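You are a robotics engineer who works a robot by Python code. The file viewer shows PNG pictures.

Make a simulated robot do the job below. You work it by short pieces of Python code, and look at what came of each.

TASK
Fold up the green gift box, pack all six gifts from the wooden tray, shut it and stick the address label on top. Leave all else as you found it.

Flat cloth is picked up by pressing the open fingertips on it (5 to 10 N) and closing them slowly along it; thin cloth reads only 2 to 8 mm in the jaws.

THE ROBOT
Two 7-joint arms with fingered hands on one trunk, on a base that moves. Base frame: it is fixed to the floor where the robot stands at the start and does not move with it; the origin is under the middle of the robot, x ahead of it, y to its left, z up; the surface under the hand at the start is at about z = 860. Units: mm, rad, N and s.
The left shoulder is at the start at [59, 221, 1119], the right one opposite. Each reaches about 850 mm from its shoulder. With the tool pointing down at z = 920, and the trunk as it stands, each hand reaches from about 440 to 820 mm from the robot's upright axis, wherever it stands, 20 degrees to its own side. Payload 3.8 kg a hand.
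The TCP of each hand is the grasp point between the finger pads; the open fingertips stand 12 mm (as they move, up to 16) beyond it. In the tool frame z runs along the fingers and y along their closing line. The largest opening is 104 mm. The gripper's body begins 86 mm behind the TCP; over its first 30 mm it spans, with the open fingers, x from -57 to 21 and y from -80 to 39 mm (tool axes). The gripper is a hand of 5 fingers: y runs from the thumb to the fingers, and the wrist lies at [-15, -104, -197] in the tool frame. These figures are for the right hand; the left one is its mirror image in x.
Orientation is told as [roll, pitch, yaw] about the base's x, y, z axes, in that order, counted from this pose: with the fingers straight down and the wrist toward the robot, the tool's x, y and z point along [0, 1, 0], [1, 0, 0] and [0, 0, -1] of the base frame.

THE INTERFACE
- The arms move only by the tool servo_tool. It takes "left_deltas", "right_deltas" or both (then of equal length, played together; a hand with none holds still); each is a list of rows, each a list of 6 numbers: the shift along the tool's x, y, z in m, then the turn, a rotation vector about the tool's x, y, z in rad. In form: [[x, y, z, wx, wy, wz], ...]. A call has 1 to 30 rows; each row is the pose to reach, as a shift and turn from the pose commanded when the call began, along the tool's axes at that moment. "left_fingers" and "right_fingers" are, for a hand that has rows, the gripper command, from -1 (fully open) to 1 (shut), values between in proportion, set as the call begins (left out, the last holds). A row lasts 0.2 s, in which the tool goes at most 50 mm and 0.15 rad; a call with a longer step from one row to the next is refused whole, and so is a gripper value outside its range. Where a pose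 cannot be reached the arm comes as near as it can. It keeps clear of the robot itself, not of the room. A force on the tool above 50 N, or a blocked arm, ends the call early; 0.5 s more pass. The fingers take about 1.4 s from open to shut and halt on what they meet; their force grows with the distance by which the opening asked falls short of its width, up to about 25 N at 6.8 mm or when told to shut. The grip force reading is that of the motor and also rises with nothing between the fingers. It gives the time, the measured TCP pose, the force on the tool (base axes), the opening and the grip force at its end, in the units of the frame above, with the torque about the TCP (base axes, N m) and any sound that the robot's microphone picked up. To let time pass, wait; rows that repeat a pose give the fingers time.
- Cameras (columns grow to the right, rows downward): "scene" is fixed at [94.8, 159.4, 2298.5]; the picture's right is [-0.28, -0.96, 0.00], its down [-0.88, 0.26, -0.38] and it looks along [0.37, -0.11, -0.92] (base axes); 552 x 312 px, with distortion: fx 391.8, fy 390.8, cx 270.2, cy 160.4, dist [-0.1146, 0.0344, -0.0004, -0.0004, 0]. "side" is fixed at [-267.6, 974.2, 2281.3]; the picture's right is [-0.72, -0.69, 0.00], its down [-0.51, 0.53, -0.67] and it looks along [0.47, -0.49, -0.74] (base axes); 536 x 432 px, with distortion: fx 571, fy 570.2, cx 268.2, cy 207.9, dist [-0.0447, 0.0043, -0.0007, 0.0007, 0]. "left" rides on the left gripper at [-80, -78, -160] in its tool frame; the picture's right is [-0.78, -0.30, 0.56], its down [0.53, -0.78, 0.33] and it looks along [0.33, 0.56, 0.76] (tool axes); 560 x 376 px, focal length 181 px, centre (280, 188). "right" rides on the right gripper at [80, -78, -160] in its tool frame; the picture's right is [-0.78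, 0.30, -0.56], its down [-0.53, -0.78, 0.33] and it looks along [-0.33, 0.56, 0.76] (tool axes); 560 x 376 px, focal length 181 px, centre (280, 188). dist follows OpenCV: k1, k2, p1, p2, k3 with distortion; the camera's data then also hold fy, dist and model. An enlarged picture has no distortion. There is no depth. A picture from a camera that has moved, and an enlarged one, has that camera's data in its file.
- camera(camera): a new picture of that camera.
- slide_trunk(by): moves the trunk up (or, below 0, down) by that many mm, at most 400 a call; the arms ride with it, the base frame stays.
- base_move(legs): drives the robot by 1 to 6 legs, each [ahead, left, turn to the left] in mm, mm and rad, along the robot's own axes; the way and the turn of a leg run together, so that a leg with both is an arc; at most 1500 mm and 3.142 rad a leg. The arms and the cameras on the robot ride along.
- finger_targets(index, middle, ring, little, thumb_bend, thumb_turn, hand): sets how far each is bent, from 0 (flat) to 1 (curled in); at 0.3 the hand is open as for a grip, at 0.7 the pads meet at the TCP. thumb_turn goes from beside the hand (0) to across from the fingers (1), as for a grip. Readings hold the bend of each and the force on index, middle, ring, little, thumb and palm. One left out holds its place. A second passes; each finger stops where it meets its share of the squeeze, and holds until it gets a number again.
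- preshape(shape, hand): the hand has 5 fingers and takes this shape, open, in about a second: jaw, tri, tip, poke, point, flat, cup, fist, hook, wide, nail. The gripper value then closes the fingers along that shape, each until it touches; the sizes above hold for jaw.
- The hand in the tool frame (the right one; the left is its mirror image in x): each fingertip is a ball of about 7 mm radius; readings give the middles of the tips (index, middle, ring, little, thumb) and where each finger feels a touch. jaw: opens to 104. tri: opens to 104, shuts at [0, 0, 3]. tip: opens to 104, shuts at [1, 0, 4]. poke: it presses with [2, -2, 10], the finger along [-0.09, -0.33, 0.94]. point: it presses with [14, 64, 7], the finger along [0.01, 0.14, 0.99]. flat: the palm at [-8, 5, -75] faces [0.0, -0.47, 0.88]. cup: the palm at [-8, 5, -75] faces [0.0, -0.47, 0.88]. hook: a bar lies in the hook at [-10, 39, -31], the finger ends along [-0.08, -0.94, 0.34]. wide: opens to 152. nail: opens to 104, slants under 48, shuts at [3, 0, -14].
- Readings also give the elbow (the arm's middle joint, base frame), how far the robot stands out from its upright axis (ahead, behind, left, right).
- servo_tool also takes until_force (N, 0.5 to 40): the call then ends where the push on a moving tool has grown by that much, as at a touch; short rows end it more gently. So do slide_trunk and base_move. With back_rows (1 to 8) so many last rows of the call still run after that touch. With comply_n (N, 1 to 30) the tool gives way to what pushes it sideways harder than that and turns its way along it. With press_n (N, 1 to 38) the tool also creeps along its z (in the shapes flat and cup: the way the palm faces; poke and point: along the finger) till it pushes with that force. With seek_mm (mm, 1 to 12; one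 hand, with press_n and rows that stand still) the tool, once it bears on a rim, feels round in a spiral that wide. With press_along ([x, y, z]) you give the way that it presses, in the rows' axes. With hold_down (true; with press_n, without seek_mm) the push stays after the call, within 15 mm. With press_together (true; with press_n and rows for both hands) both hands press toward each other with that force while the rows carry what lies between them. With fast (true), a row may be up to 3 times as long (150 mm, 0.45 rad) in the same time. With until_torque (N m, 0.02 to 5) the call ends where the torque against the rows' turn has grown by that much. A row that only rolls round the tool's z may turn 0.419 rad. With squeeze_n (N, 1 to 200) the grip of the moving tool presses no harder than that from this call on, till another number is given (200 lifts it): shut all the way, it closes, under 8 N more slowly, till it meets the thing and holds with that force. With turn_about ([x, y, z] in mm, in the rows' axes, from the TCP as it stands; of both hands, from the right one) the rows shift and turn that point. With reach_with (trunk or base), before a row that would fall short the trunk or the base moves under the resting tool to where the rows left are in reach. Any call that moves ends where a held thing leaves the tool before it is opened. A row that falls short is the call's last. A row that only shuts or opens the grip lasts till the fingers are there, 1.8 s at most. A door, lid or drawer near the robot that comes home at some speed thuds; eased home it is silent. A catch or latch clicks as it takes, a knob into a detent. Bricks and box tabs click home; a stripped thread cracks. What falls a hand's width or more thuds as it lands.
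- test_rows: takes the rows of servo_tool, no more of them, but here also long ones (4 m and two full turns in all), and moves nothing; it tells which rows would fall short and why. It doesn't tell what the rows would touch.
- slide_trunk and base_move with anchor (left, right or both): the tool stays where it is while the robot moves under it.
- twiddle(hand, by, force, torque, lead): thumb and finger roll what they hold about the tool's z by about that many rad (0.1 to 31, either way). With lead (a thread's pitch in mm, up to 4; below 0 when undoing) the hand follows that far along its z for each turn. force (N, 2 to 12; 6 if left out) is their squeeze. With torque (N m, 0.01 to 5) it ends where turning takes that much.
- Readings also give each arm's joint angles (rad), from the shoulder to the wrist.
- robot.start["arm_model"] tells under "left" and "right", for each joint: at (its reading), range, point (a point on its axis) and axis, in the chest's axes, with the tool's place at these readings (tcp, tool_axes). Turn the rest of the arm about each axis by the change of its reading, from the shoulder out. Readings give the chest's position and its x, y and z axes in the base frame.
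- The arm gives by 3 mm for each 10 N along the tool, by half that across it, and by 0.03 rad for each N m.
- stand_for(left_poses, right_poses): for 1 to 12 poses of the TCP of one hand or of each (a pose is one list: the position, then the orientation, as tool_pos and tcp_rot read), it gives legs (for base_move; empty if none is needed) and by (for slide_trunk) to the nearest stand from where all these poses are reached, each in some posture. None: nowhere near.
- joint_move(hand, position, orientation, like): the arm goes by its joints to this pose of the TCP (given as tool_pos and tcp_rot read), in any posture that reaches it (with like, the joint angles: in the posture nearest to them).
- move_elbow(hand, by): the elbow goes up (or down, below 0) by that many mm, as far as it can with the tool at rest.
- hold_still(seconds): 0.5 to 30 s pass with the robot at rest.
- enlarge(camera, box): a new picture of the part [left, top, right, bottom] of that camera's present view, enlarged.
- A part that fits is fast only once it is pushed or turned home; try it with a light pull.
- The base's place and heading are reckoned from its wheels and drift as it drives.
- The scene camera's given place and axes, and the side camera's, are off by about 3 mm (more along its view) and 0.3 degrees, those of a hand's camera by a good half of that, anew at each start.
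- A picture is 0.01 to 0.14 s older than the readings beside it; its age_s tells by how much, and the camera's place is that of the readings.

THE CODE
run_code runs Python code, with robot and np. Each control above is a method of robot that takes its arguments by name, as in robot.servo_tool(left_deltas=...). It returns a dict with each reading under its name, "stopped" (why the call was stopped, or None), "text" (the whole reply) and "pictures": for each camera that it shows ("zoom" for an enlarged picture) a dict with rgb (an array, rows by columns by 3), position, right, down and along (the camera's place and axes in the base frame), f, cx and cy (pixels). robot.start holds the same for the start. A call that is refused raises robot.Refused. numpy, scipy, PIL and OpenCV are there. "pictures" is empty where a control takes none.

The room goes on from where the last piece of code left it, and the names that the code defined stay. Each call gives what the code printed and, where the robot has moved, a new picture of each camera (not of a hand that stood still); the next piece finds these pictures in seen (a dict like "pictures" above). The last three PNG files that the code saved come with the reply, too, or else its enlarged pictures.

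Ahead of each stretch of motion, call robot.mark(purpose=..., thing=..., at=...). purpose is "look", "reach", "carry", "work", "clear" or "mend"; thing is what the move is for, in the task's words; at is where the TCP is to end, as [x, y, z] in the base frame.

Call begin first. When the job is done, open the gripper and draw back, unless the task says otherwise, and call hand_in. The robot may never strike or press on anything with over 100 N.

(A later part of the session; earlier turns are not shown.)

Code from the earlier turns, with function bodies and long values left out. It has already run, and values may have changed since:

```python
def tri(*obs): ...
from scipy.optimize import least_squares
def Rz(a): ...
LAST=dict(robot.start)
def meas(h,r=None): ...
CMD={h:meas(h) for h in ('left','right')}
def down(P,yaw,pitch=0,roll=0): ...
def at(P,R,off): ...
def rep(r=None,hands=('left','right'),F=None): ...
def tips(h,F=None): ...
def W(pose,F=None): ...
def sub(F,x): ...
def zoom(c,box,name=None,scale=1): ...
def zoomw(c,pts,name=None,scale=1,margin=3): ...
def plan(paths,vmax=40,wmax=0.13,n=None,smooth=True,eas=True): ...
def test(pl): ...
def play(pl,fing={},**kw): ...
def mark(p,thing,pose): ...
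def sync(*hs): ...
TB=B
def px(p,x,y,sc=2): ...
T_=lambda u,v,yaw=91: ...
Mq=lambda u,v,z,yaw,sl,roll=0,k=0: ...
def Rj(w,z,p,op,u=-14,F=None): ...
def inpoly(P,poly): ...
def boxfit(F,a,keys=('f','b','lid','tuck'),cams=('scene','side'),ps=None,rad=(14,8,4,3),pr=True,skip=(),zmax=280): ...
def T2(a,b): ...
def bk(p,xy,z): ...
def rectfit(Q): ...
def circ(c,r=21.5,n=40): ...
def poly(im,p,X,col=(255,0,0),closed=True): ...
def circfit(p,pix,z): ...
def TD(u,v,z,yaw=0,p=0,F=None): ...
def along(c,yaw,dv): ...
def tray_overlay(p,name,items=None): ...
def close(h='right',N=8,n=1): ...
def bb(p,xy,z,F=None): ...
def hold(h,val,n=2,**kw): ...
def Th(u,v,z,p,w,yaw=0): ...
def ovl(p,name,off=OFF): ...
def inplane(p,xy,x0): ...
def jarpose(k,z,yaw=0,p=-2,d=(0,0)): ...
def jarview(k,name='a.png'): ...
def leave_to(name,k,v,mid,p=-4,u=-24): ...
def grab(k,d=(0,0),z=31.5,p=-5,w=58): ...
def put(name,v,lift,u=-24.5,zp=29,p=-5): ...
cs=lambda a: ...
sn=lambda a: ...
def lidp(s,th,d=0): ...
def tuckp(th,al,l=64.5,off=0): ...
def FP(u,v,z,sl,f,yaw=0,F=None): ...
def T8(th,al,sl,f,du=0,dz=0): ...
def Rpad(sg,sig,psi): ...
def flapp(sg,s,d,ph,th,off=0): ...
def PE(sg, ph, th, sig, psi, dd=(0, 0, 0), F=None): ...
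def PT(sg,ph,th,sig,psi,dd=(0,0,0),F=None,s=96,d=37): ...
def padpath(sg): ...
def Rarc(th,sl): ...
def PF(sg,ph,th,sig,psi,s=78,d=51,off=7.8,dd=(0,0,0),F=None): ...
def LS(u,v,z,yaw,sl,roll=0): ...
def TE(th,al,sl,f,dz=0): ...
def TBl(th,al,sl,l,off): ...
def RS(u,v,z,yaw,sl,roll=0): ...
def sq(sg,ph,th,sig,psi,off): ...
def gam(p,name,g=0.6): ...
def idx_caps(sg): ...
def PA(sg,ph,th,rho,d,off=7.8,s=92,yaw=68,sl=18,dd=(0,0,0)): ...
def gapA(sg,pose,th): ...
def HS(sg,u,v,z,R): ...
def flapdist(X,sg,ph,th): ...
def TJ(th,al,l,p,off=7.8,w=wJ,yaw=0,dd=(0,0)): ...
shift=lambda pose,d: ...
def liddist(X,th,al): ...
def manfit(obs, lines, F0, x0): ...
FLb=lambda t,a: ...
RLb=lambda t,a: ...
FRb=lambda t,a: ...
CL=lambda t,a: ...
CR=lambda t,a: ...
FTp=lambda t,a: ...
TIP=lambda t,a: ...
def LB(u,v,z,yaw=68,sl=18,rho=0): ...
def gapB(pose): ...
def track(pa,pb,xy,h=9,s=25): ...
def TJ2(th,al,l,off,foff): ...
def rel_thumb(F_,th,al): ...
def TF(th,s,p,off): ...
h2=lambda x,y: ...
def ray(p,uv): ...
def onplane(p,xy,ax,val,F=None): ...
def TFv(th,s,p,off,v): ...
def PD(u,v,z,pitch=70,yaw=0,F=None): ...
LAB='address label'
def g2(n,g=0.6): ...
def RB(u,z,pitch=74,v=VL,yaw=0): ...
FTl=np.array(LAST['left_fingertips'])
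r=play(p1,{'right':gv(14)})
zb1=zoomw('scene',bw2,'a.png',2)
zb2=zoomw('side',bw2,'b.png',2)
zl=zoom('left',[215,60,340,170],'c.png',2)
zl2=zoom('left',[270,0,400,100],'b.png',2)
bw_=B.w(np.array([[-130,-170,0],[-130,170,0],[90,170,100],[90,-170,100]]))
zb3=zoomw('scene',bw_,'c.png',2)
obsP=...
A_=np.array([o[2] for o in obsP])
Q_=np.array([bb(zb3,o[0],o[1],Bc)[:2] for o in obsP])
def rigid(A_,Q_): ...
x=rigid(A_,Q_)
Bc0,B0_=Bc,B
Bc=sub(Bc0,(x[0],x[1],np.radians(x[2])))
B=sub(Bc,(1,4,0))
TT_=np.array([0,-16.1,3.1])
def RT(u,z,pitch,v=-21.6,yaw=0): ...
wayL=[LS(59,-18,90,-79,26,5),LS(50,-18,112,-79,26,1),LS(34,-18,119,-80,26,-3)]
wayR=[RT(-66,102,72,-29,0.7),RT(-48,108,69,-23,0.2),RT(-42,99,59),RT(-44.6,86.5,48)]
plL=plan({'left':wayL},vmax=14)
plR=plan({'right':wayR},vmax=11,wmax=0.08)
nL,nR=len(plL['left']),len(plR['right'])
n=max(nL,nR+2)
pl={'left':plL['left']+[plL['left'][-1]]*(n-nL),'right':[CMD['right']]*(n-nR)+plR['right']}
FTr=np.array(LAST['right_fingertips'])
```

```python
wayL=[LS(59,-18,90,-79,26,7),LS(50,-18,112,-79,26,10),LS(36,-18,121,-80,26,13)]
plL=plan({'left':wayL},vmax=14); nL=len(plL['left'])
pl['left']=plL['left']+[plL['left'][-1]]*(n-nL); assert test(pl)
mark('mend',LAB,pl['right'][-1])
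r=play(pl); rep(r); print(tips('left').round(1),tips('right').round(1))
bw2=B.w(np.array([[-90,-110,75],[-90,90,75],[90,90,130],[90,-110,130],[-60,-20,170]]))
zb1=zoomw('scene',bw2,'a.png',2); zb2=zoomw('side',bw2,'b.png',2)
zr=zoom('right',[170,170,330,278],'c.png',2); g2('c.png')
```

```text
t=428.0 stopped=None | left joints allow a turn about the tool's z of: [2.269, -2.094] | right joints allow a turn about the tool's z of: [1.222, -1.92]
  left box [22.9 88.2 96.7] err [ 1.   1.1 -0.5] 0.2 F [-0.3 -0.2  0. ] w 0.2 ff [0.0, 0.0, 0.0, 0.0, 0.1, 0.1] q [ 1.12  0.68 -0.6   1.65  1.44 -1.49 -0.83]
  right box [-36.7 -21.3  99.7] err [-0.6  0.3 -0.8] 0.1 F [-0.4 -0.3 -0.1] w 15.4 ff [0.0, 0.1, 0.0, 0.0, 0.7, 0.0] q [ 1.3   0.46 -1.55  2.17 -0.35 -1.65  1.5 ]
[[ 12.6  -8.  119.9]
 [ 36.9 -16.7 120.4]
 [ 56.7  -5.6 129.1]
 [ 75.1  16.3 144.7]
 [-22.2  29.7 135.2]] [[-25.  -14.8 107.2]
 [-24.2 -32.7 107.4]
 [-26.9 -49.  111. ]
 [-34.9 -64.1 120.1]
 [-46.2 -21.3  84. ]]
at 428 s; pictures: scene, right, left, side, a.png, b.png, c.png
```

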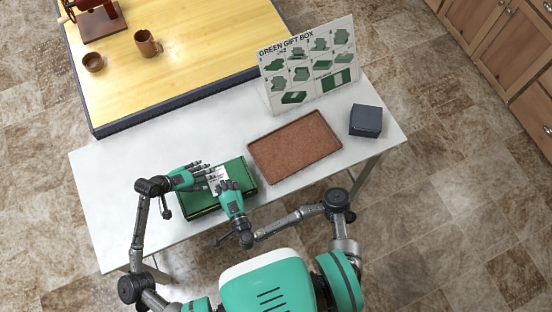

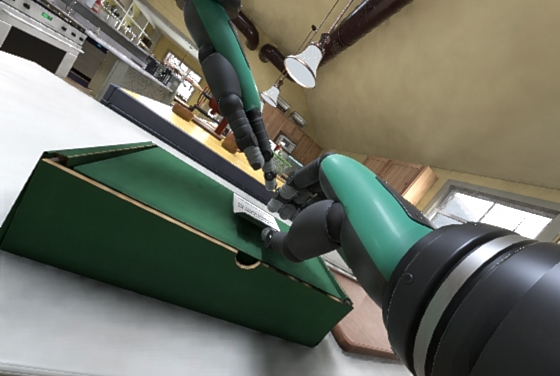

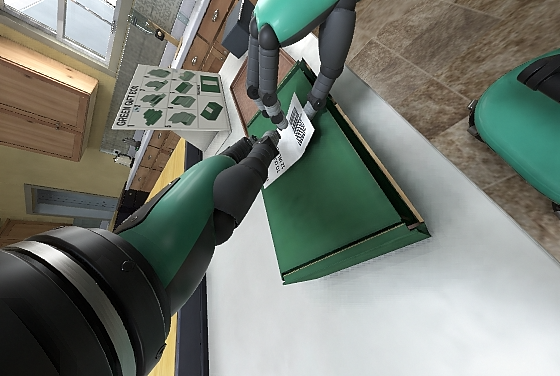

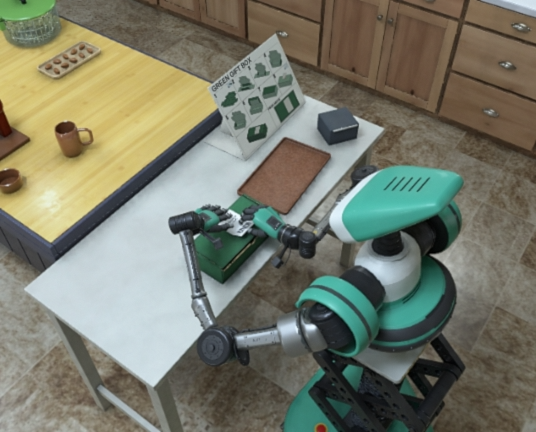

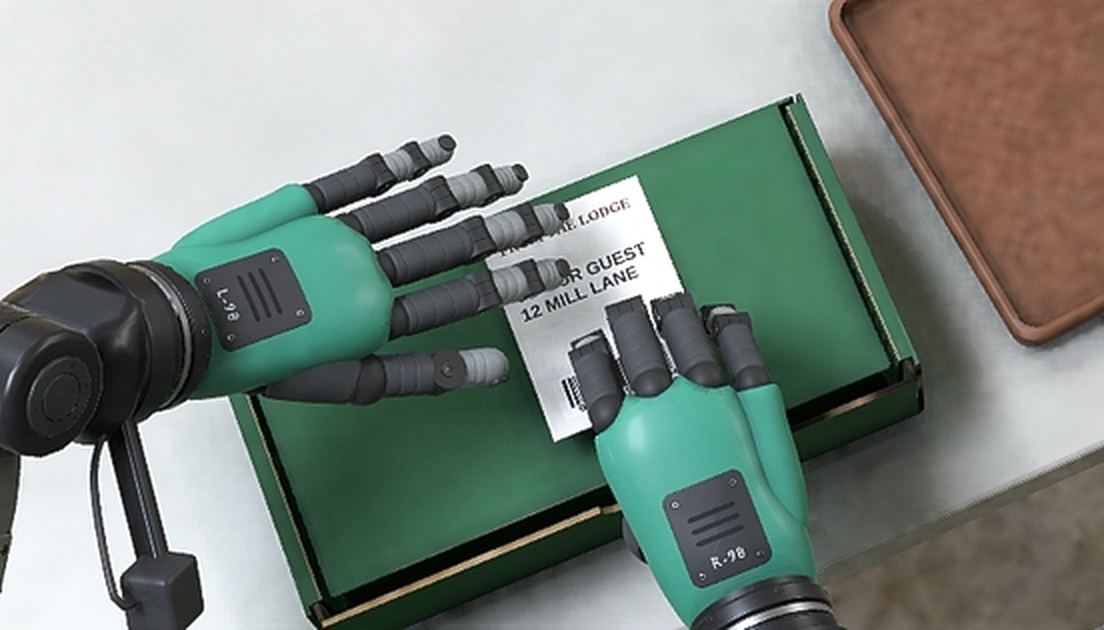

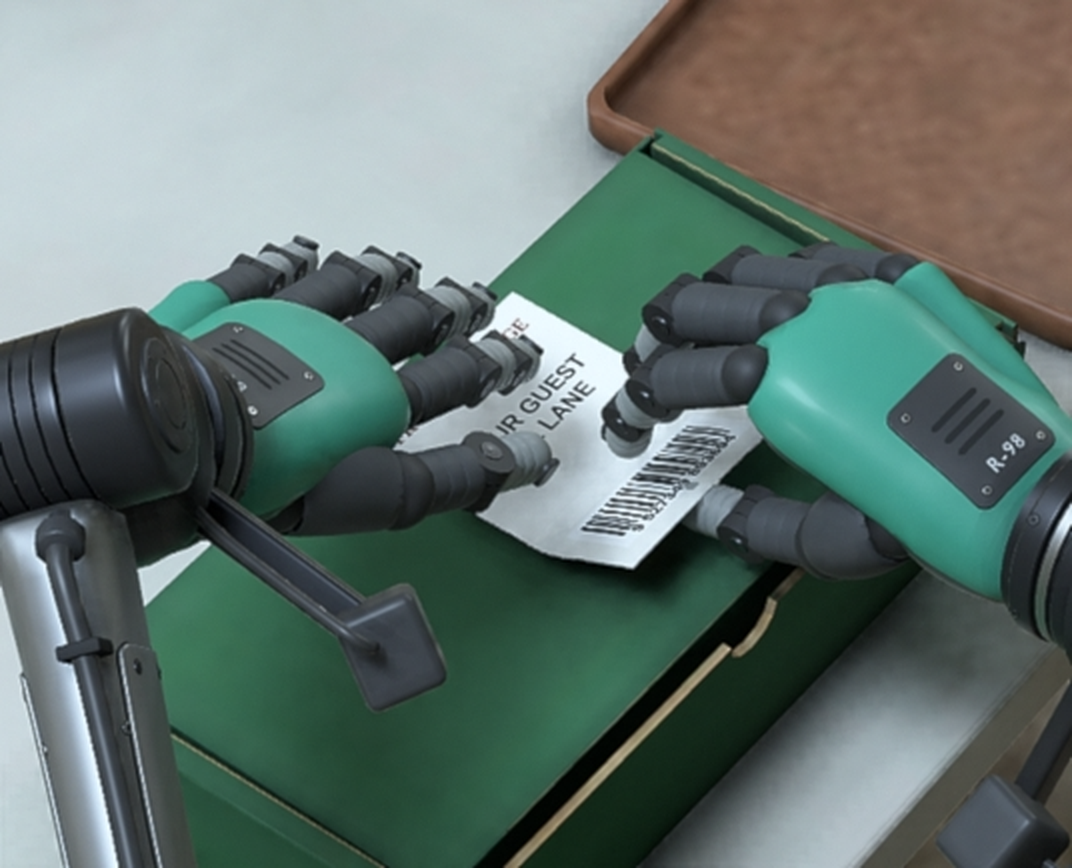

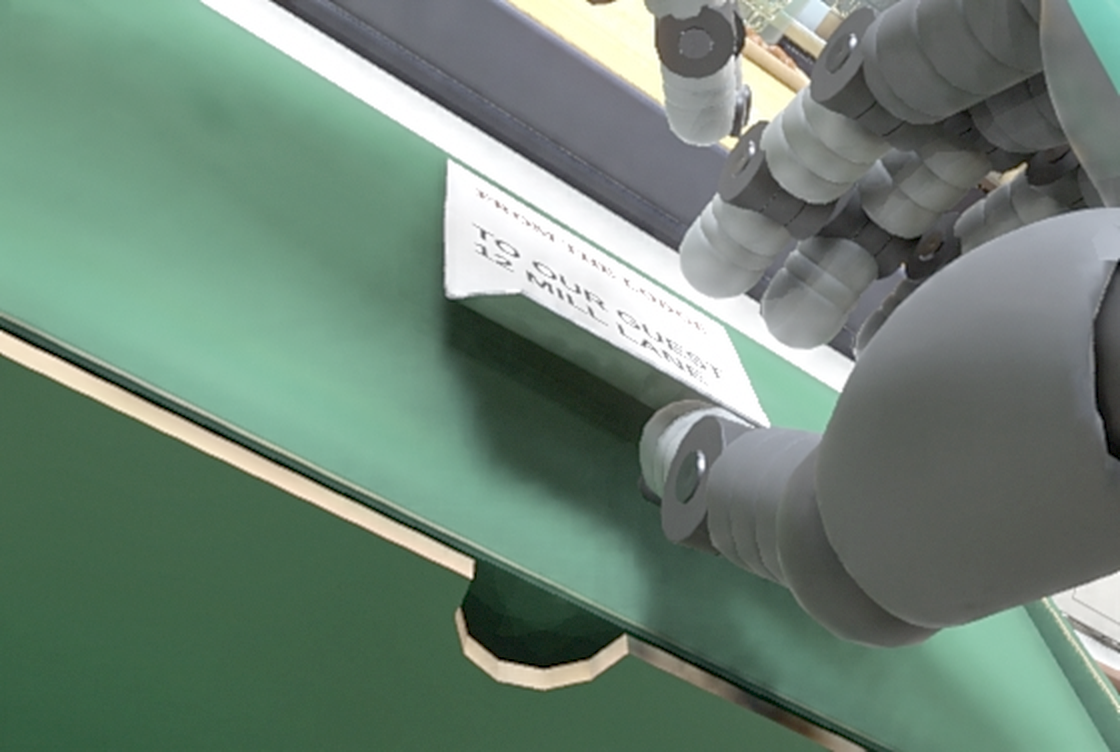

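```python
for nm,a_,b_ in (('FR',(637,176),(512,292)),('NL',(555,441),(635,568)),('lidRR',(779,106),(636,150)),('notchL',(604,509),(730,646))):
    X,res=tri(px(zb1,*a_),px(zb2,*b_)); print(nm,Bc.l(X).round(1),res)
print('left edge side',[onplane(zb2,xy,1,17,Bc).tolist() for xy in ((635,568),(590,563),(552,556),(520,540),(477,514))])
print('left edge scene',[onplane(zb1,xy,2,z,Bc).tolist() for xy,z in (((505,320),73),((488,262),73),((637,176),73),((680,283),73))])
print('hand cam FL',onplane(zr,(448,158),2,75),'FR',onplane(zr,(722,322),2,75),'back',onplane(zr,(440,148),2,75),onplane(zr,(205,3),2,75),onplane(zr,(835,390),2,75),'notch',onplane(zr,(474,560),2,74),onplane(zr,(627,635),2,74))
print([onplane(zr,xy,1,17).tolist() for xy in ((522,293),(470,295),(447,295),(445,230),(448,158))])
zl=zoom('left',[235,70,365,200],'a.png',2)
```

```text
FR [ 60.6 -60.   74.1] [0.3 0.3]
NL [-49.7  17.1  95.1] [0.2 0.2]
lidRR [  68.2 -131.8   72.3] [0.7 0.7]
notchL [-78.4   8.8  71.4] [0.3 0.3]
left edge side [[-50.0, 17.0, 95.0], [-32.6, 17.0, 84.7], [-17.7, 17.0, 77.3], [-5.4, 17.0, 75.8], [11.2, 17.0, 76.1]]
left edge scene [[19.7, 18.3, 73.0], [48.6, 15.9, 73.0], [60.8, -60.1, 73.0], [4.9, -59.4, 73.0]]
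hand cam FL [65.7 17.5 75. ] FR [ 68.2 -59.4  75. ] back [69.4 19.7 75. ] [70.3 76.1 75. ] [ 69.  -95.9  75. ] notch [-75.6  10.3  74. ] [-75.6 -11.7  74. ]
[[-47.9, 17.0, 95.4], [-24.4, 17.0, 83.1], [-11.5, 17.0, 76.5], [22.5, 17.0, 74.6], [69.1, 17.0, 74.1]]
at 428 s; pictures: a.png
```

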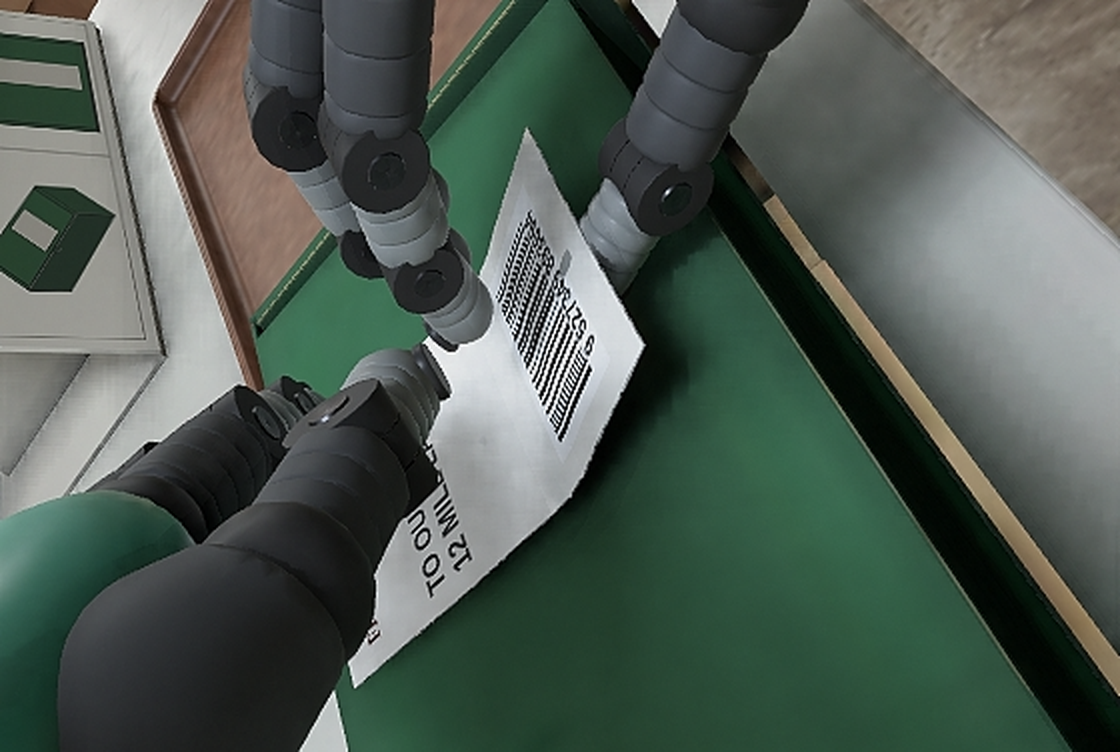

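```python
Rc=CMD['right']
wayL=[LS(29,-19,100,-80,26,14),LS(19,-20,85,-80,26,14),LS(18,-20,78,-80,26,14)]
plL=plan({'left':wayL},vmax=12)['left']+[LS(18,-20,z,-80,26,14) for z in (73,68,64,61,61,61)]
pl={'left':plL,'right':[shift(Rc,(-1.5,0.5,0))]+[shift(Rc,(-3,1,0))]*(len(plL)-1)}
print(len(plL),test(pl))
mark('work',LAB,LS(18,-20,79,-80,26,14))
r=play(pl); rep(r); print(tips('left').round(1),tips('right').round(1))
zb1=zoomw('scene',bw2,'a.png',2); zl=zoom('left',[235,70,365,200],'b.png',2)
zr=zoom('right',[170,170,330,278],'c.png',2); g2('c.png')
```

```text
12 True
t=431.5 stopped=None | left joints allow a turn about the tool's z of: [2.443, -2.269] | right joints allow a turn about the tool's z of: [1.222, -1.92]
  left box [ 5.6 83.9 46.3] err [ 0.5 -1.4  9. ] 3.2 F [ 1.4  0.1 16.4] w 0.2 ff [8.4, 7.5, 0.0, 0.0, 0.0, 0.0] q [ 0.94  0.74 -0.57  1.74  1.43 -1.35 -0.88]
  right box [-40.4 -18.8  98.8] err [-1.3  1.8 -1.7] 0.3 F [ 0.4 -0.2  0.2] w 13.5 ff [0.0, 0.1, 0.0, 0.0, 0.0, 0.0] q [ 1.29  0.45 -1.55  2.17 -0.36 -1.65  1.5 ]
[[ -6.4 -11.9  76.4]
 [ 18.2 -20.3  77.4]
 [ 38.2  -8.1  84.8]
 [ 56.2  14.7  99.7]
 [-40.7  27.6  86.7]] [[-28.7 -12.4 106.3]
 [-28.  -30.3 106.6]
 [-30.8 -46.5 110.2]
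 [-38.9 -61.6 119.3]
 [-48.3 -18.9  85.8]]
at 432 s; pictures: scene, right, left, side, a.png, b.png, c.png
```

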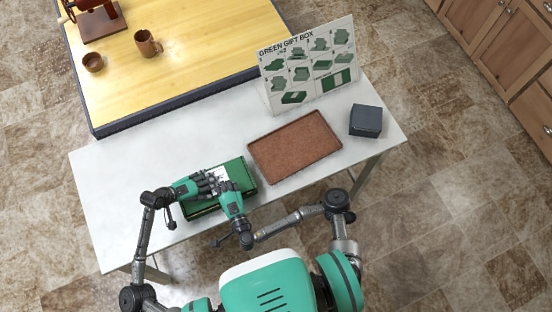

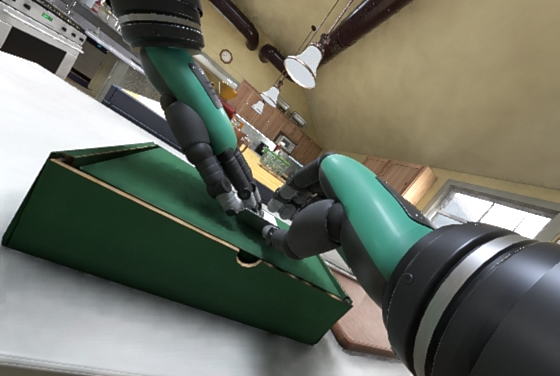

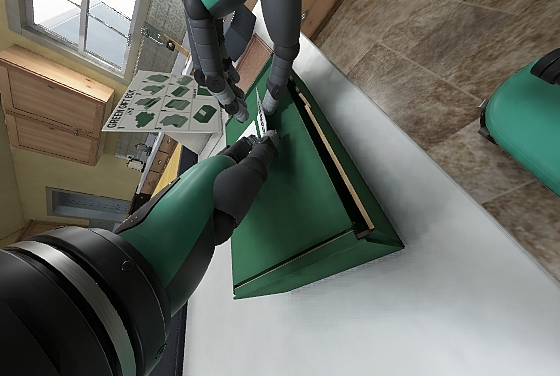

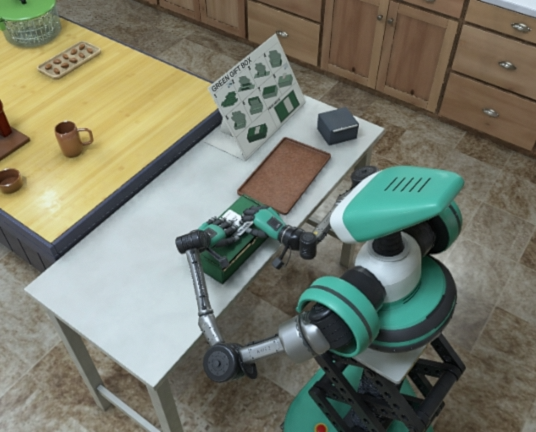

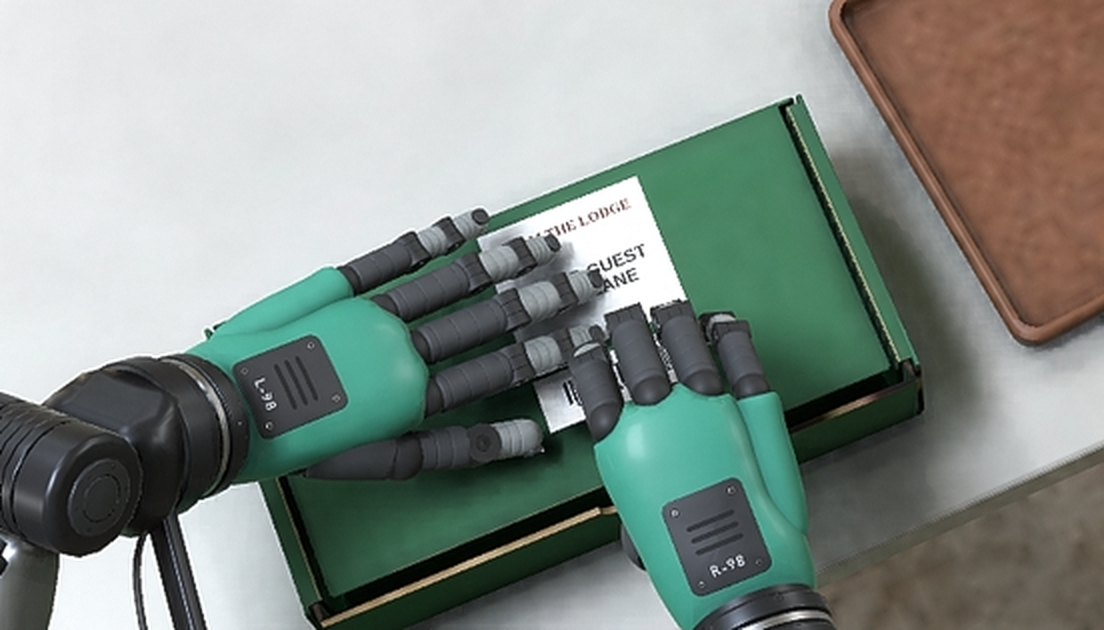

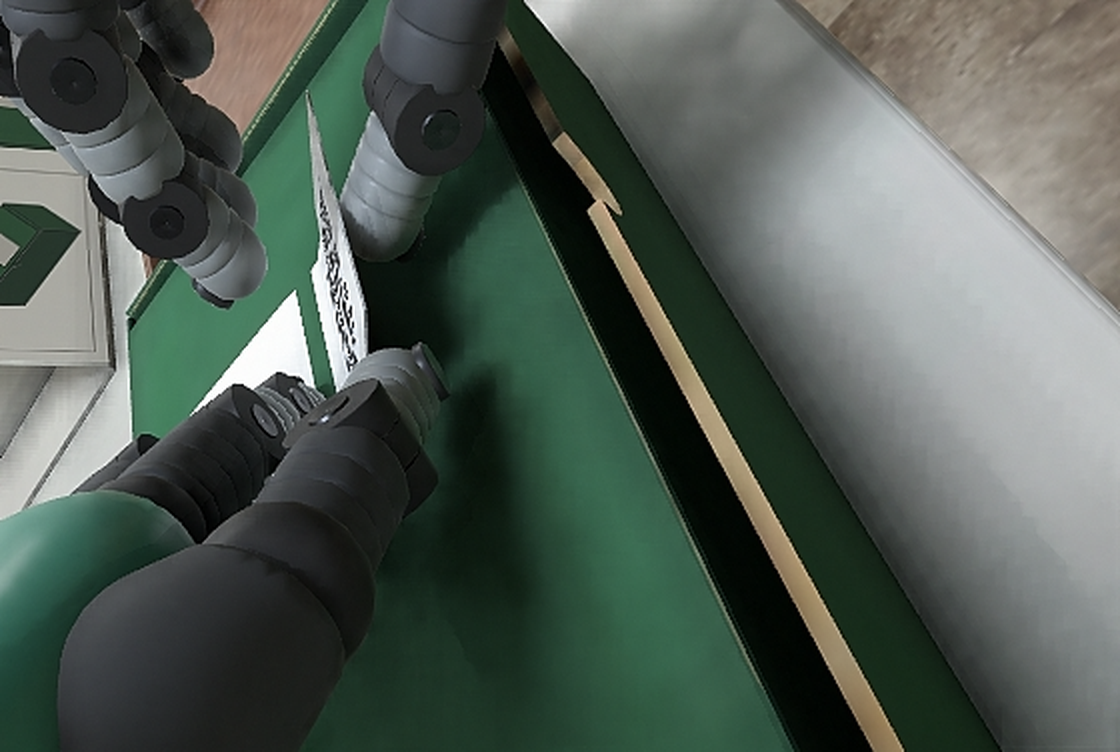

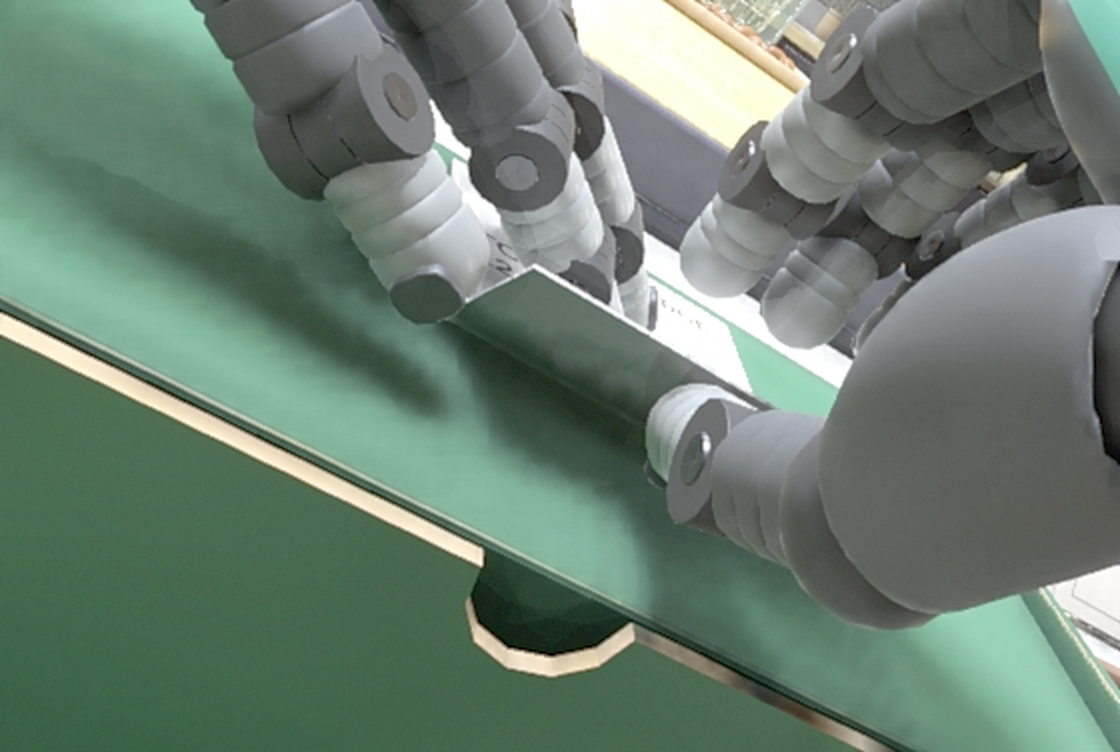

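```python
zl=zoom('left',[240,85,300,150],'a.png',2)
zb2=zoomw('side',bw2,'b.png',2)
zs3=zoomw('scene',B.w(np.array([[-65,-70,75],[-65,30,75],[70,30,75],[70,-70,75]])),'c.png',2)
print('NL',bb(zb1,(550,433),97,Bc),'FR',bb(zb1,(637,176),73,Bc),'FL',bb(zb1,(477,238),73,Bc))
```

```text
NL [-45.9  17.8  97. ] FR [ 60.8 -60.1  73. ] FL [61.4 16.5 73. ]
at 432 s; pictures: a.png, b.png, c.png
```

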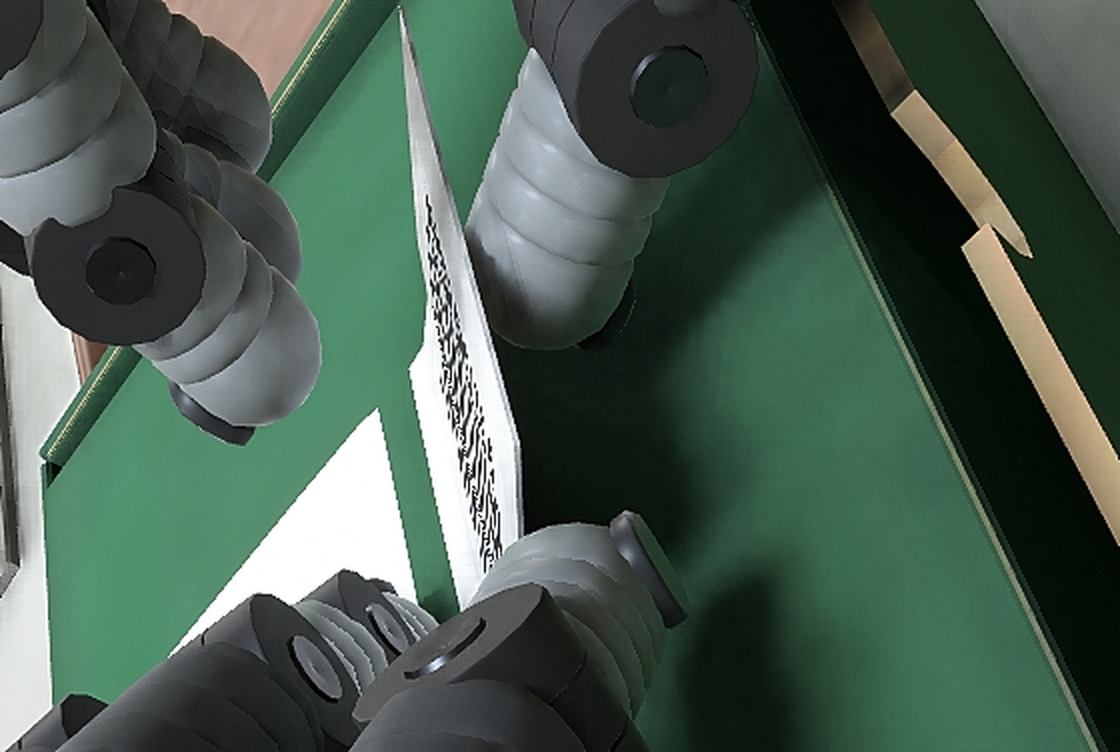

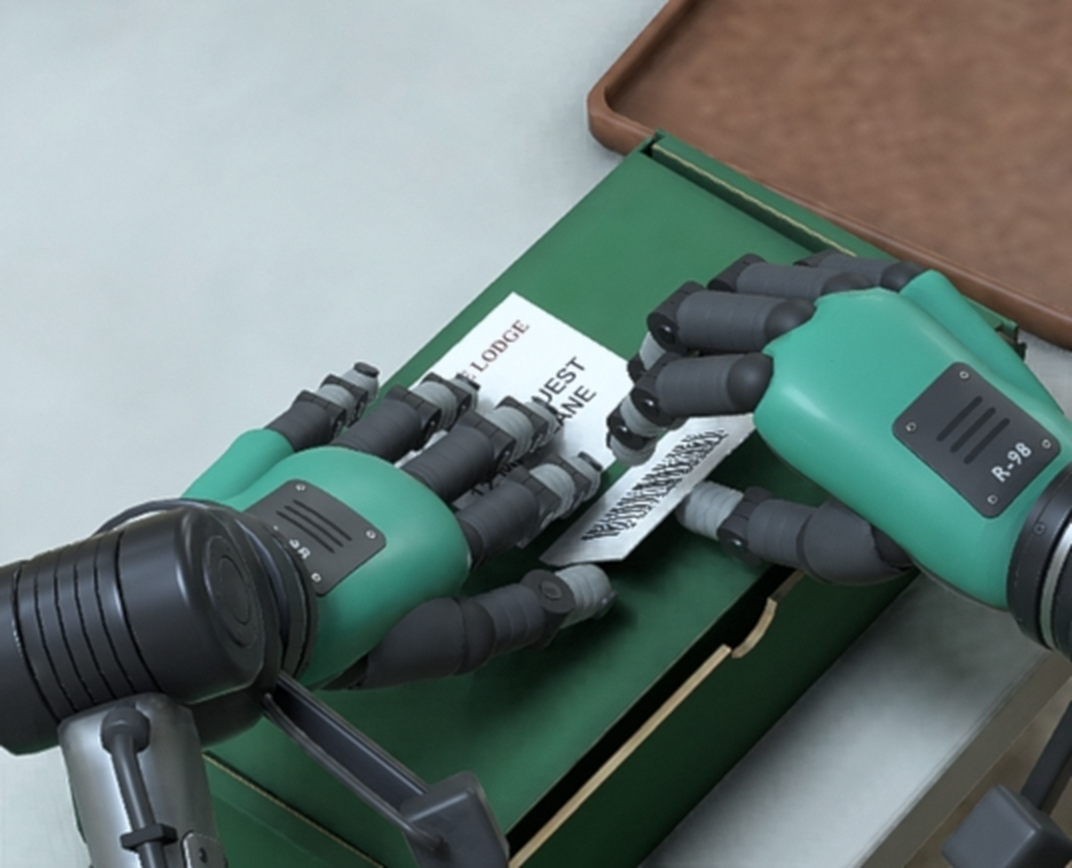

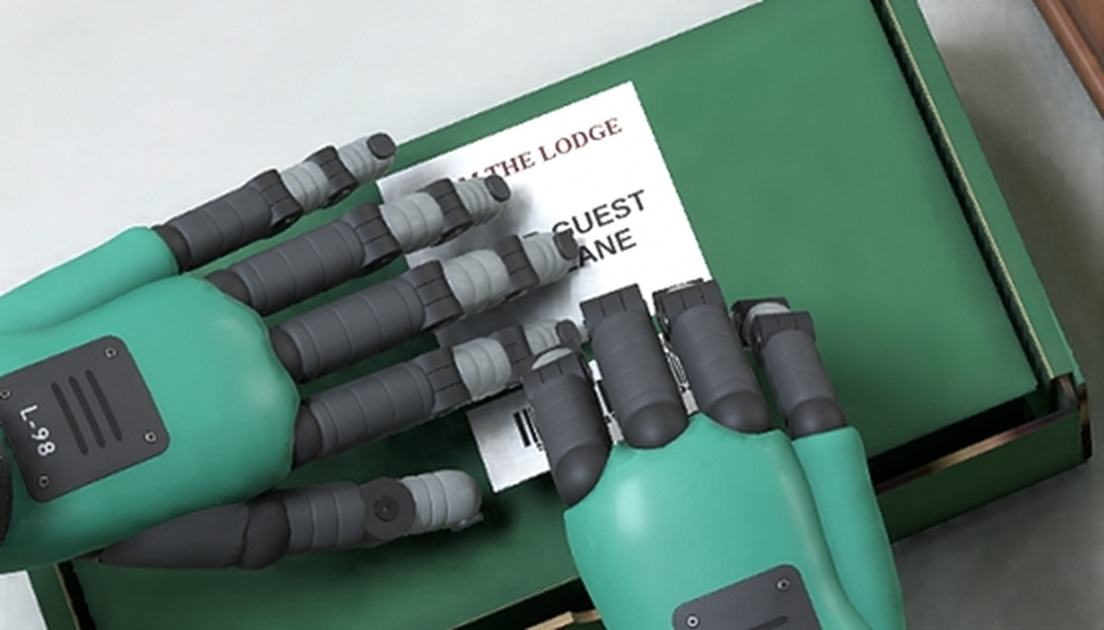

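```python
Rc=CMD['right']
pl=plan({'right':[shift(Rc,(-12,0,0.5)),shift(Rc,(-30,-1,3))]},vmax=6,eas=False)
mark('clear',LAB,pl['right'][-1])
r=play(pl,until_force=4); rep(r); print(tips('right').round(1))
zl=zoom('left',[235,70,365,200],'a.png',2)
zs3=zoomw('scene',B.w(np.array([[-65,-70,75],[-65,30,75],[70,30,75],[70,-70,75]])),'b.png',2)
zr=zoom('right',[170,170,330,278],'c.png',2); g2('c.png')
```

```text
t=433.2 stopped=None | right joints allow a turn about the tool's z of: [1.222, -5.061]
  left box [ 4.9 84.1 48.4] err [-0.2 -1.2 11.1] 3.3 F [ 1.3 -1.1 16.3] w 0.2 ff [8.3, 8.1, 0.1, 0.0, 0.1, 0.0] q [ 0.94  0.74 -0.57  1.75  1.43 -1.34 -0.88]
  right box [-69.  -22.6 103.9] err [ 0.1 -1.   0.4] 0.2 F [-0.  -1.1  0.2] w 13.5 ff [0.1, 0.2, 0.0, 0.0, 0.1, 0.0] q [ 1.28  0.45 -1.58  2.26 -0.38 -1.74  1.48]
[[-57.3 -16.1 111.4]
 [-56.6 -34.  111.7]
 [-59.4 -50.3 115.3]
 [-67.4 -65.4 124.3]
 [-76.9 -22.7  90.9]]
at 433 s; pictures: scene, right, side, a.png, b.png, c.png
```

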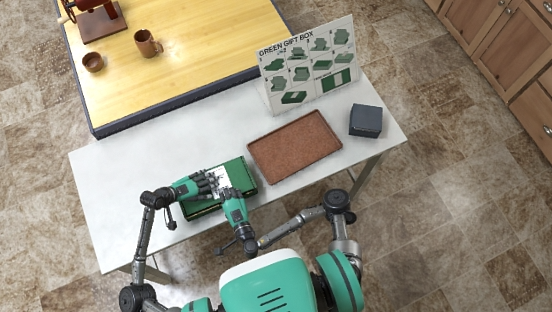

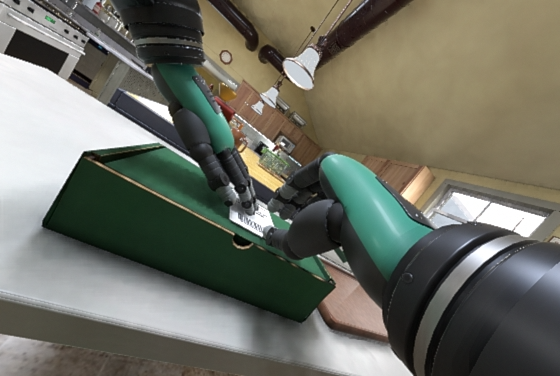

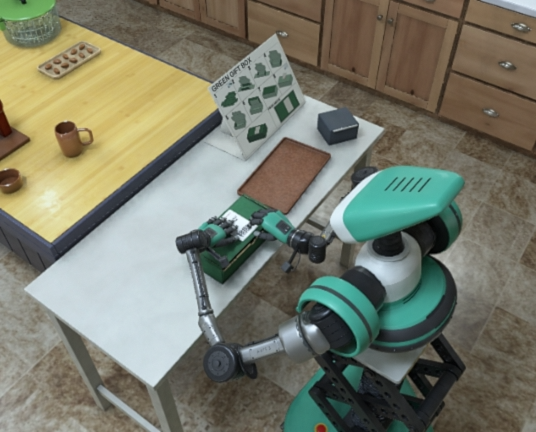

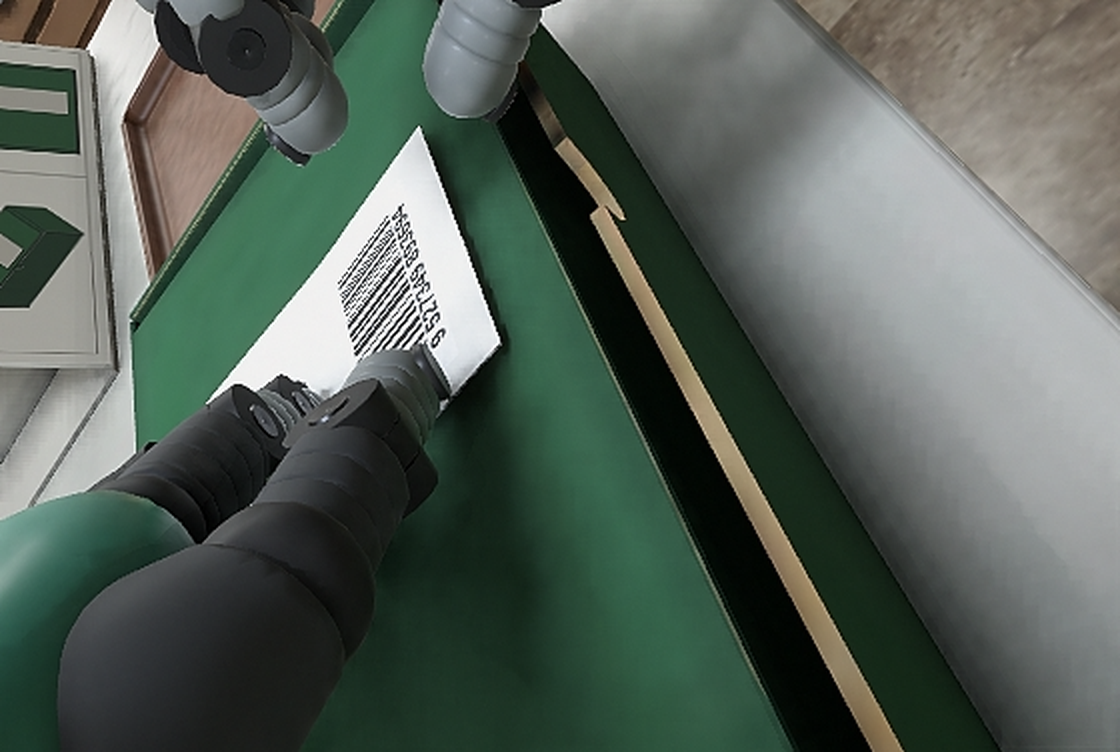

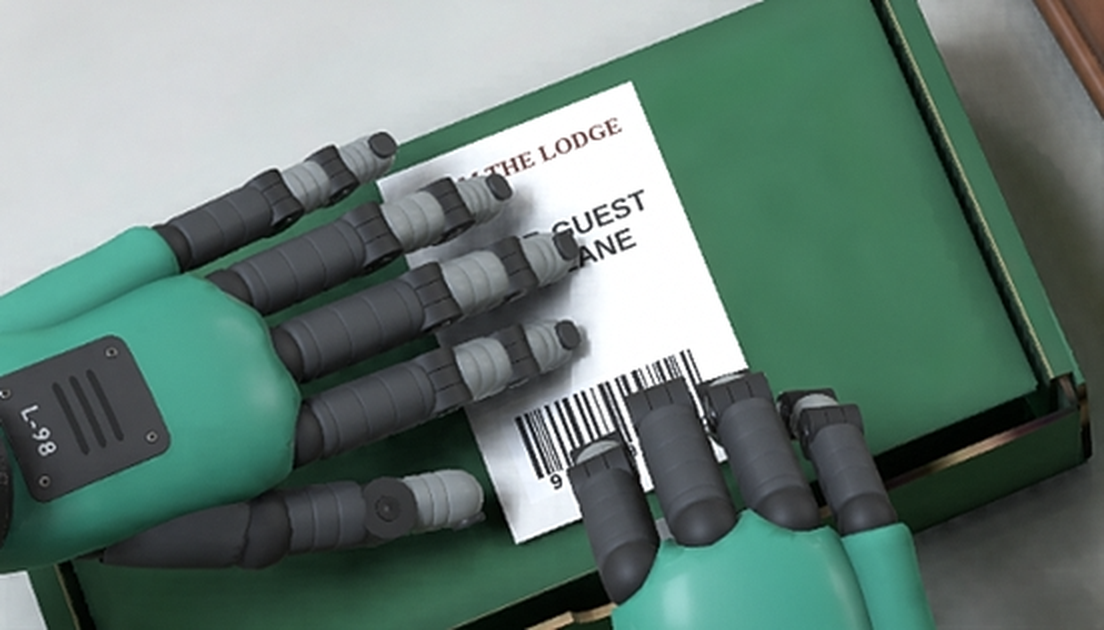

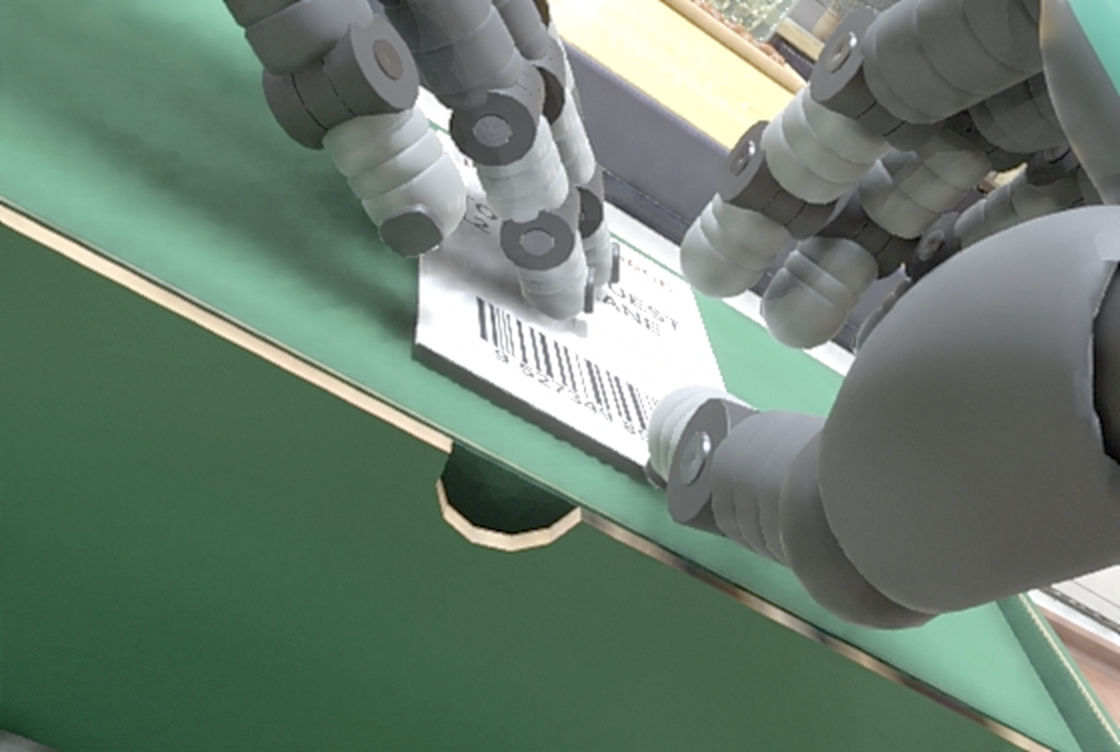

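```python
SL=(-80,32,16)
stop=PD(-100,-70,54,60,0,B)
plR=plan({'right':[PD(-94,-36,100,51,0,B),PD(-110,-58,76,57,0,B),PD(-106,-68,58,60,0,B),stop]},vmax=20)
plL=plan({'left':[LS(18,-20,82,-80,27,14),LS(28,-15,92,-80,29,15),LS(47,-4,92,*SL),LS(54,-1,84,*SL)]},vmax=14)
n=max(len(plR['right']),len(plL['left']))
pl={'right':plR['right']+[plR['right'][-1]]*(n-len(plR['right'])),'left':plL['left']+[plL['left'][-1]]*(n-len(plL['left']))}
print(len(plR['right']),len(plL['left']),test(pl))
for (P,R),(Pl,Rl_) in zip(pl['right'],pl['left']):
    print('R',B.l(P+FTr@R.T).round()[[1,4]].tolist(),'| L',B.l(Pl+FTl@Rl_.T).round()[[0,1,2,4]].tolist())
mark('reach',LAB,pl['left'][-1])
r=play(pl); rep(r); print(tips('left').round(1),tips('right').round(1))
zl=zoom('left',[200,40,380,200],'a.png',2)
zs3=zoomw('scene',B.w(np.array([[-110,-120,75],[-110,50,75],[75,50,75],[75,-120,75]])),'b.png',2)
zr=zoom('right',[150,150,330,278],'c.png',2); g2('c.png')
```

```text
7 7 True
R [[-65.0, -37.0, 111.0], [-86.0, -25.0, 89.0]] | L [[-6.0, -14.0, 70.0], [18.0, -19.0, 68.0], [38.0, -9.0, 77.0], [-41.0, 27.0, 82.0]]
R [[-79.0, -45.0, 109.0], [-99.0, -34.0, 86.0]] | L [[-6.0, -14.0, 82.0], [18.0, -19.0, 80.0], [38.0, -9.0, 90.0], [-41.0, 27.0, 95.0]]
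R [[-90.0, -56.0, 103.0], [-109.0, -44.0, 79.0]] | L [[-1.0, -11.0, 91.0], [23.0, -17.0, 89.0], [42.0, -7.0, 99.0], [-36.0, 29.0, 105.0]]
R [[-97.0, -65.0, 91.0], [-115.0, -54.0, 67.0]] | L [[8.0, -6.0, 94.0], [32.0, -12.0, 92.0], [52.0, -2.0, 103.0], [-26.0, 34.0, 109.0]]
R [[-99.0, -74.0, 78.0], [-115.0, -63.0, 53.0]] | L [[19.0, 1.0, 94.0], [43.0, -6.0, 92.0], [63.0, 4.0, 103.0], [-16.0, 40.0, 110.0]]
R [[-95.0, -80.0, 67.0], [-111.0, -68.0, 42.0]] | L [[27.0, 5.0, 90.0], [51.0, -1.0, 88.0], [71.0, 8.0, 99.0], [-7.0, 44.0, 107.0]]
R [[-89.0, -81.0, 64.0], [-105.0, -70.0, 39.0]] | L [[30.0, 6.0, 86.0], [54.0, -0.0, 84.0], [74.0, 9.0, 95.0], [-5.0, 45.0, 102.0]]
t=435.7 stopped=None | left joints allow a turn about the tool's z of: [2.269, -2.269] | right joints allow a turn about the tool's z of: [1.92, -2.443]
  left box [ 43.3 108.   70.6] err [ 0.2  1.5 -1.1] 0.3 F [-0.3 -0.3 -0.2] w 0.2 ff [0.0, 0.1, 0.0, 0.1, 0.0, 0.0] q [ 1.14  0.66 -0.65  1.57  1.36 -1.51 -0.93]
  right box [-101.3  -68.6   51.8] err [-1.3  1.4 -2.2] 0.2 F [-0.2 -0.2 -0.1] w 13.5 ff [0.0, 0.1, 0.0, 0.0, 0.0, 0.0] q [ 1.22  0.61 -1.87  2.29 -0.83 -1.75  1.69]
[[ 30.6   8.5  83.8]
 [ 53.5   1.   81.6]
 [ 74.3  10.4  93.2]
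 [ 92.7  30.1 111.7]
 [ -4.   46.6 101.3]] [[ -91.3  -62.1   61.5]
 [ -90.6  -80.    61.9]
 [ -94.   -96.3   64.9]
 [-103.6 -111.4   72.1]
 [-106.3  -68.7   37.5]]
at 436 s; pictures: scene, right, left, side, a.png, b.png, c.png
```

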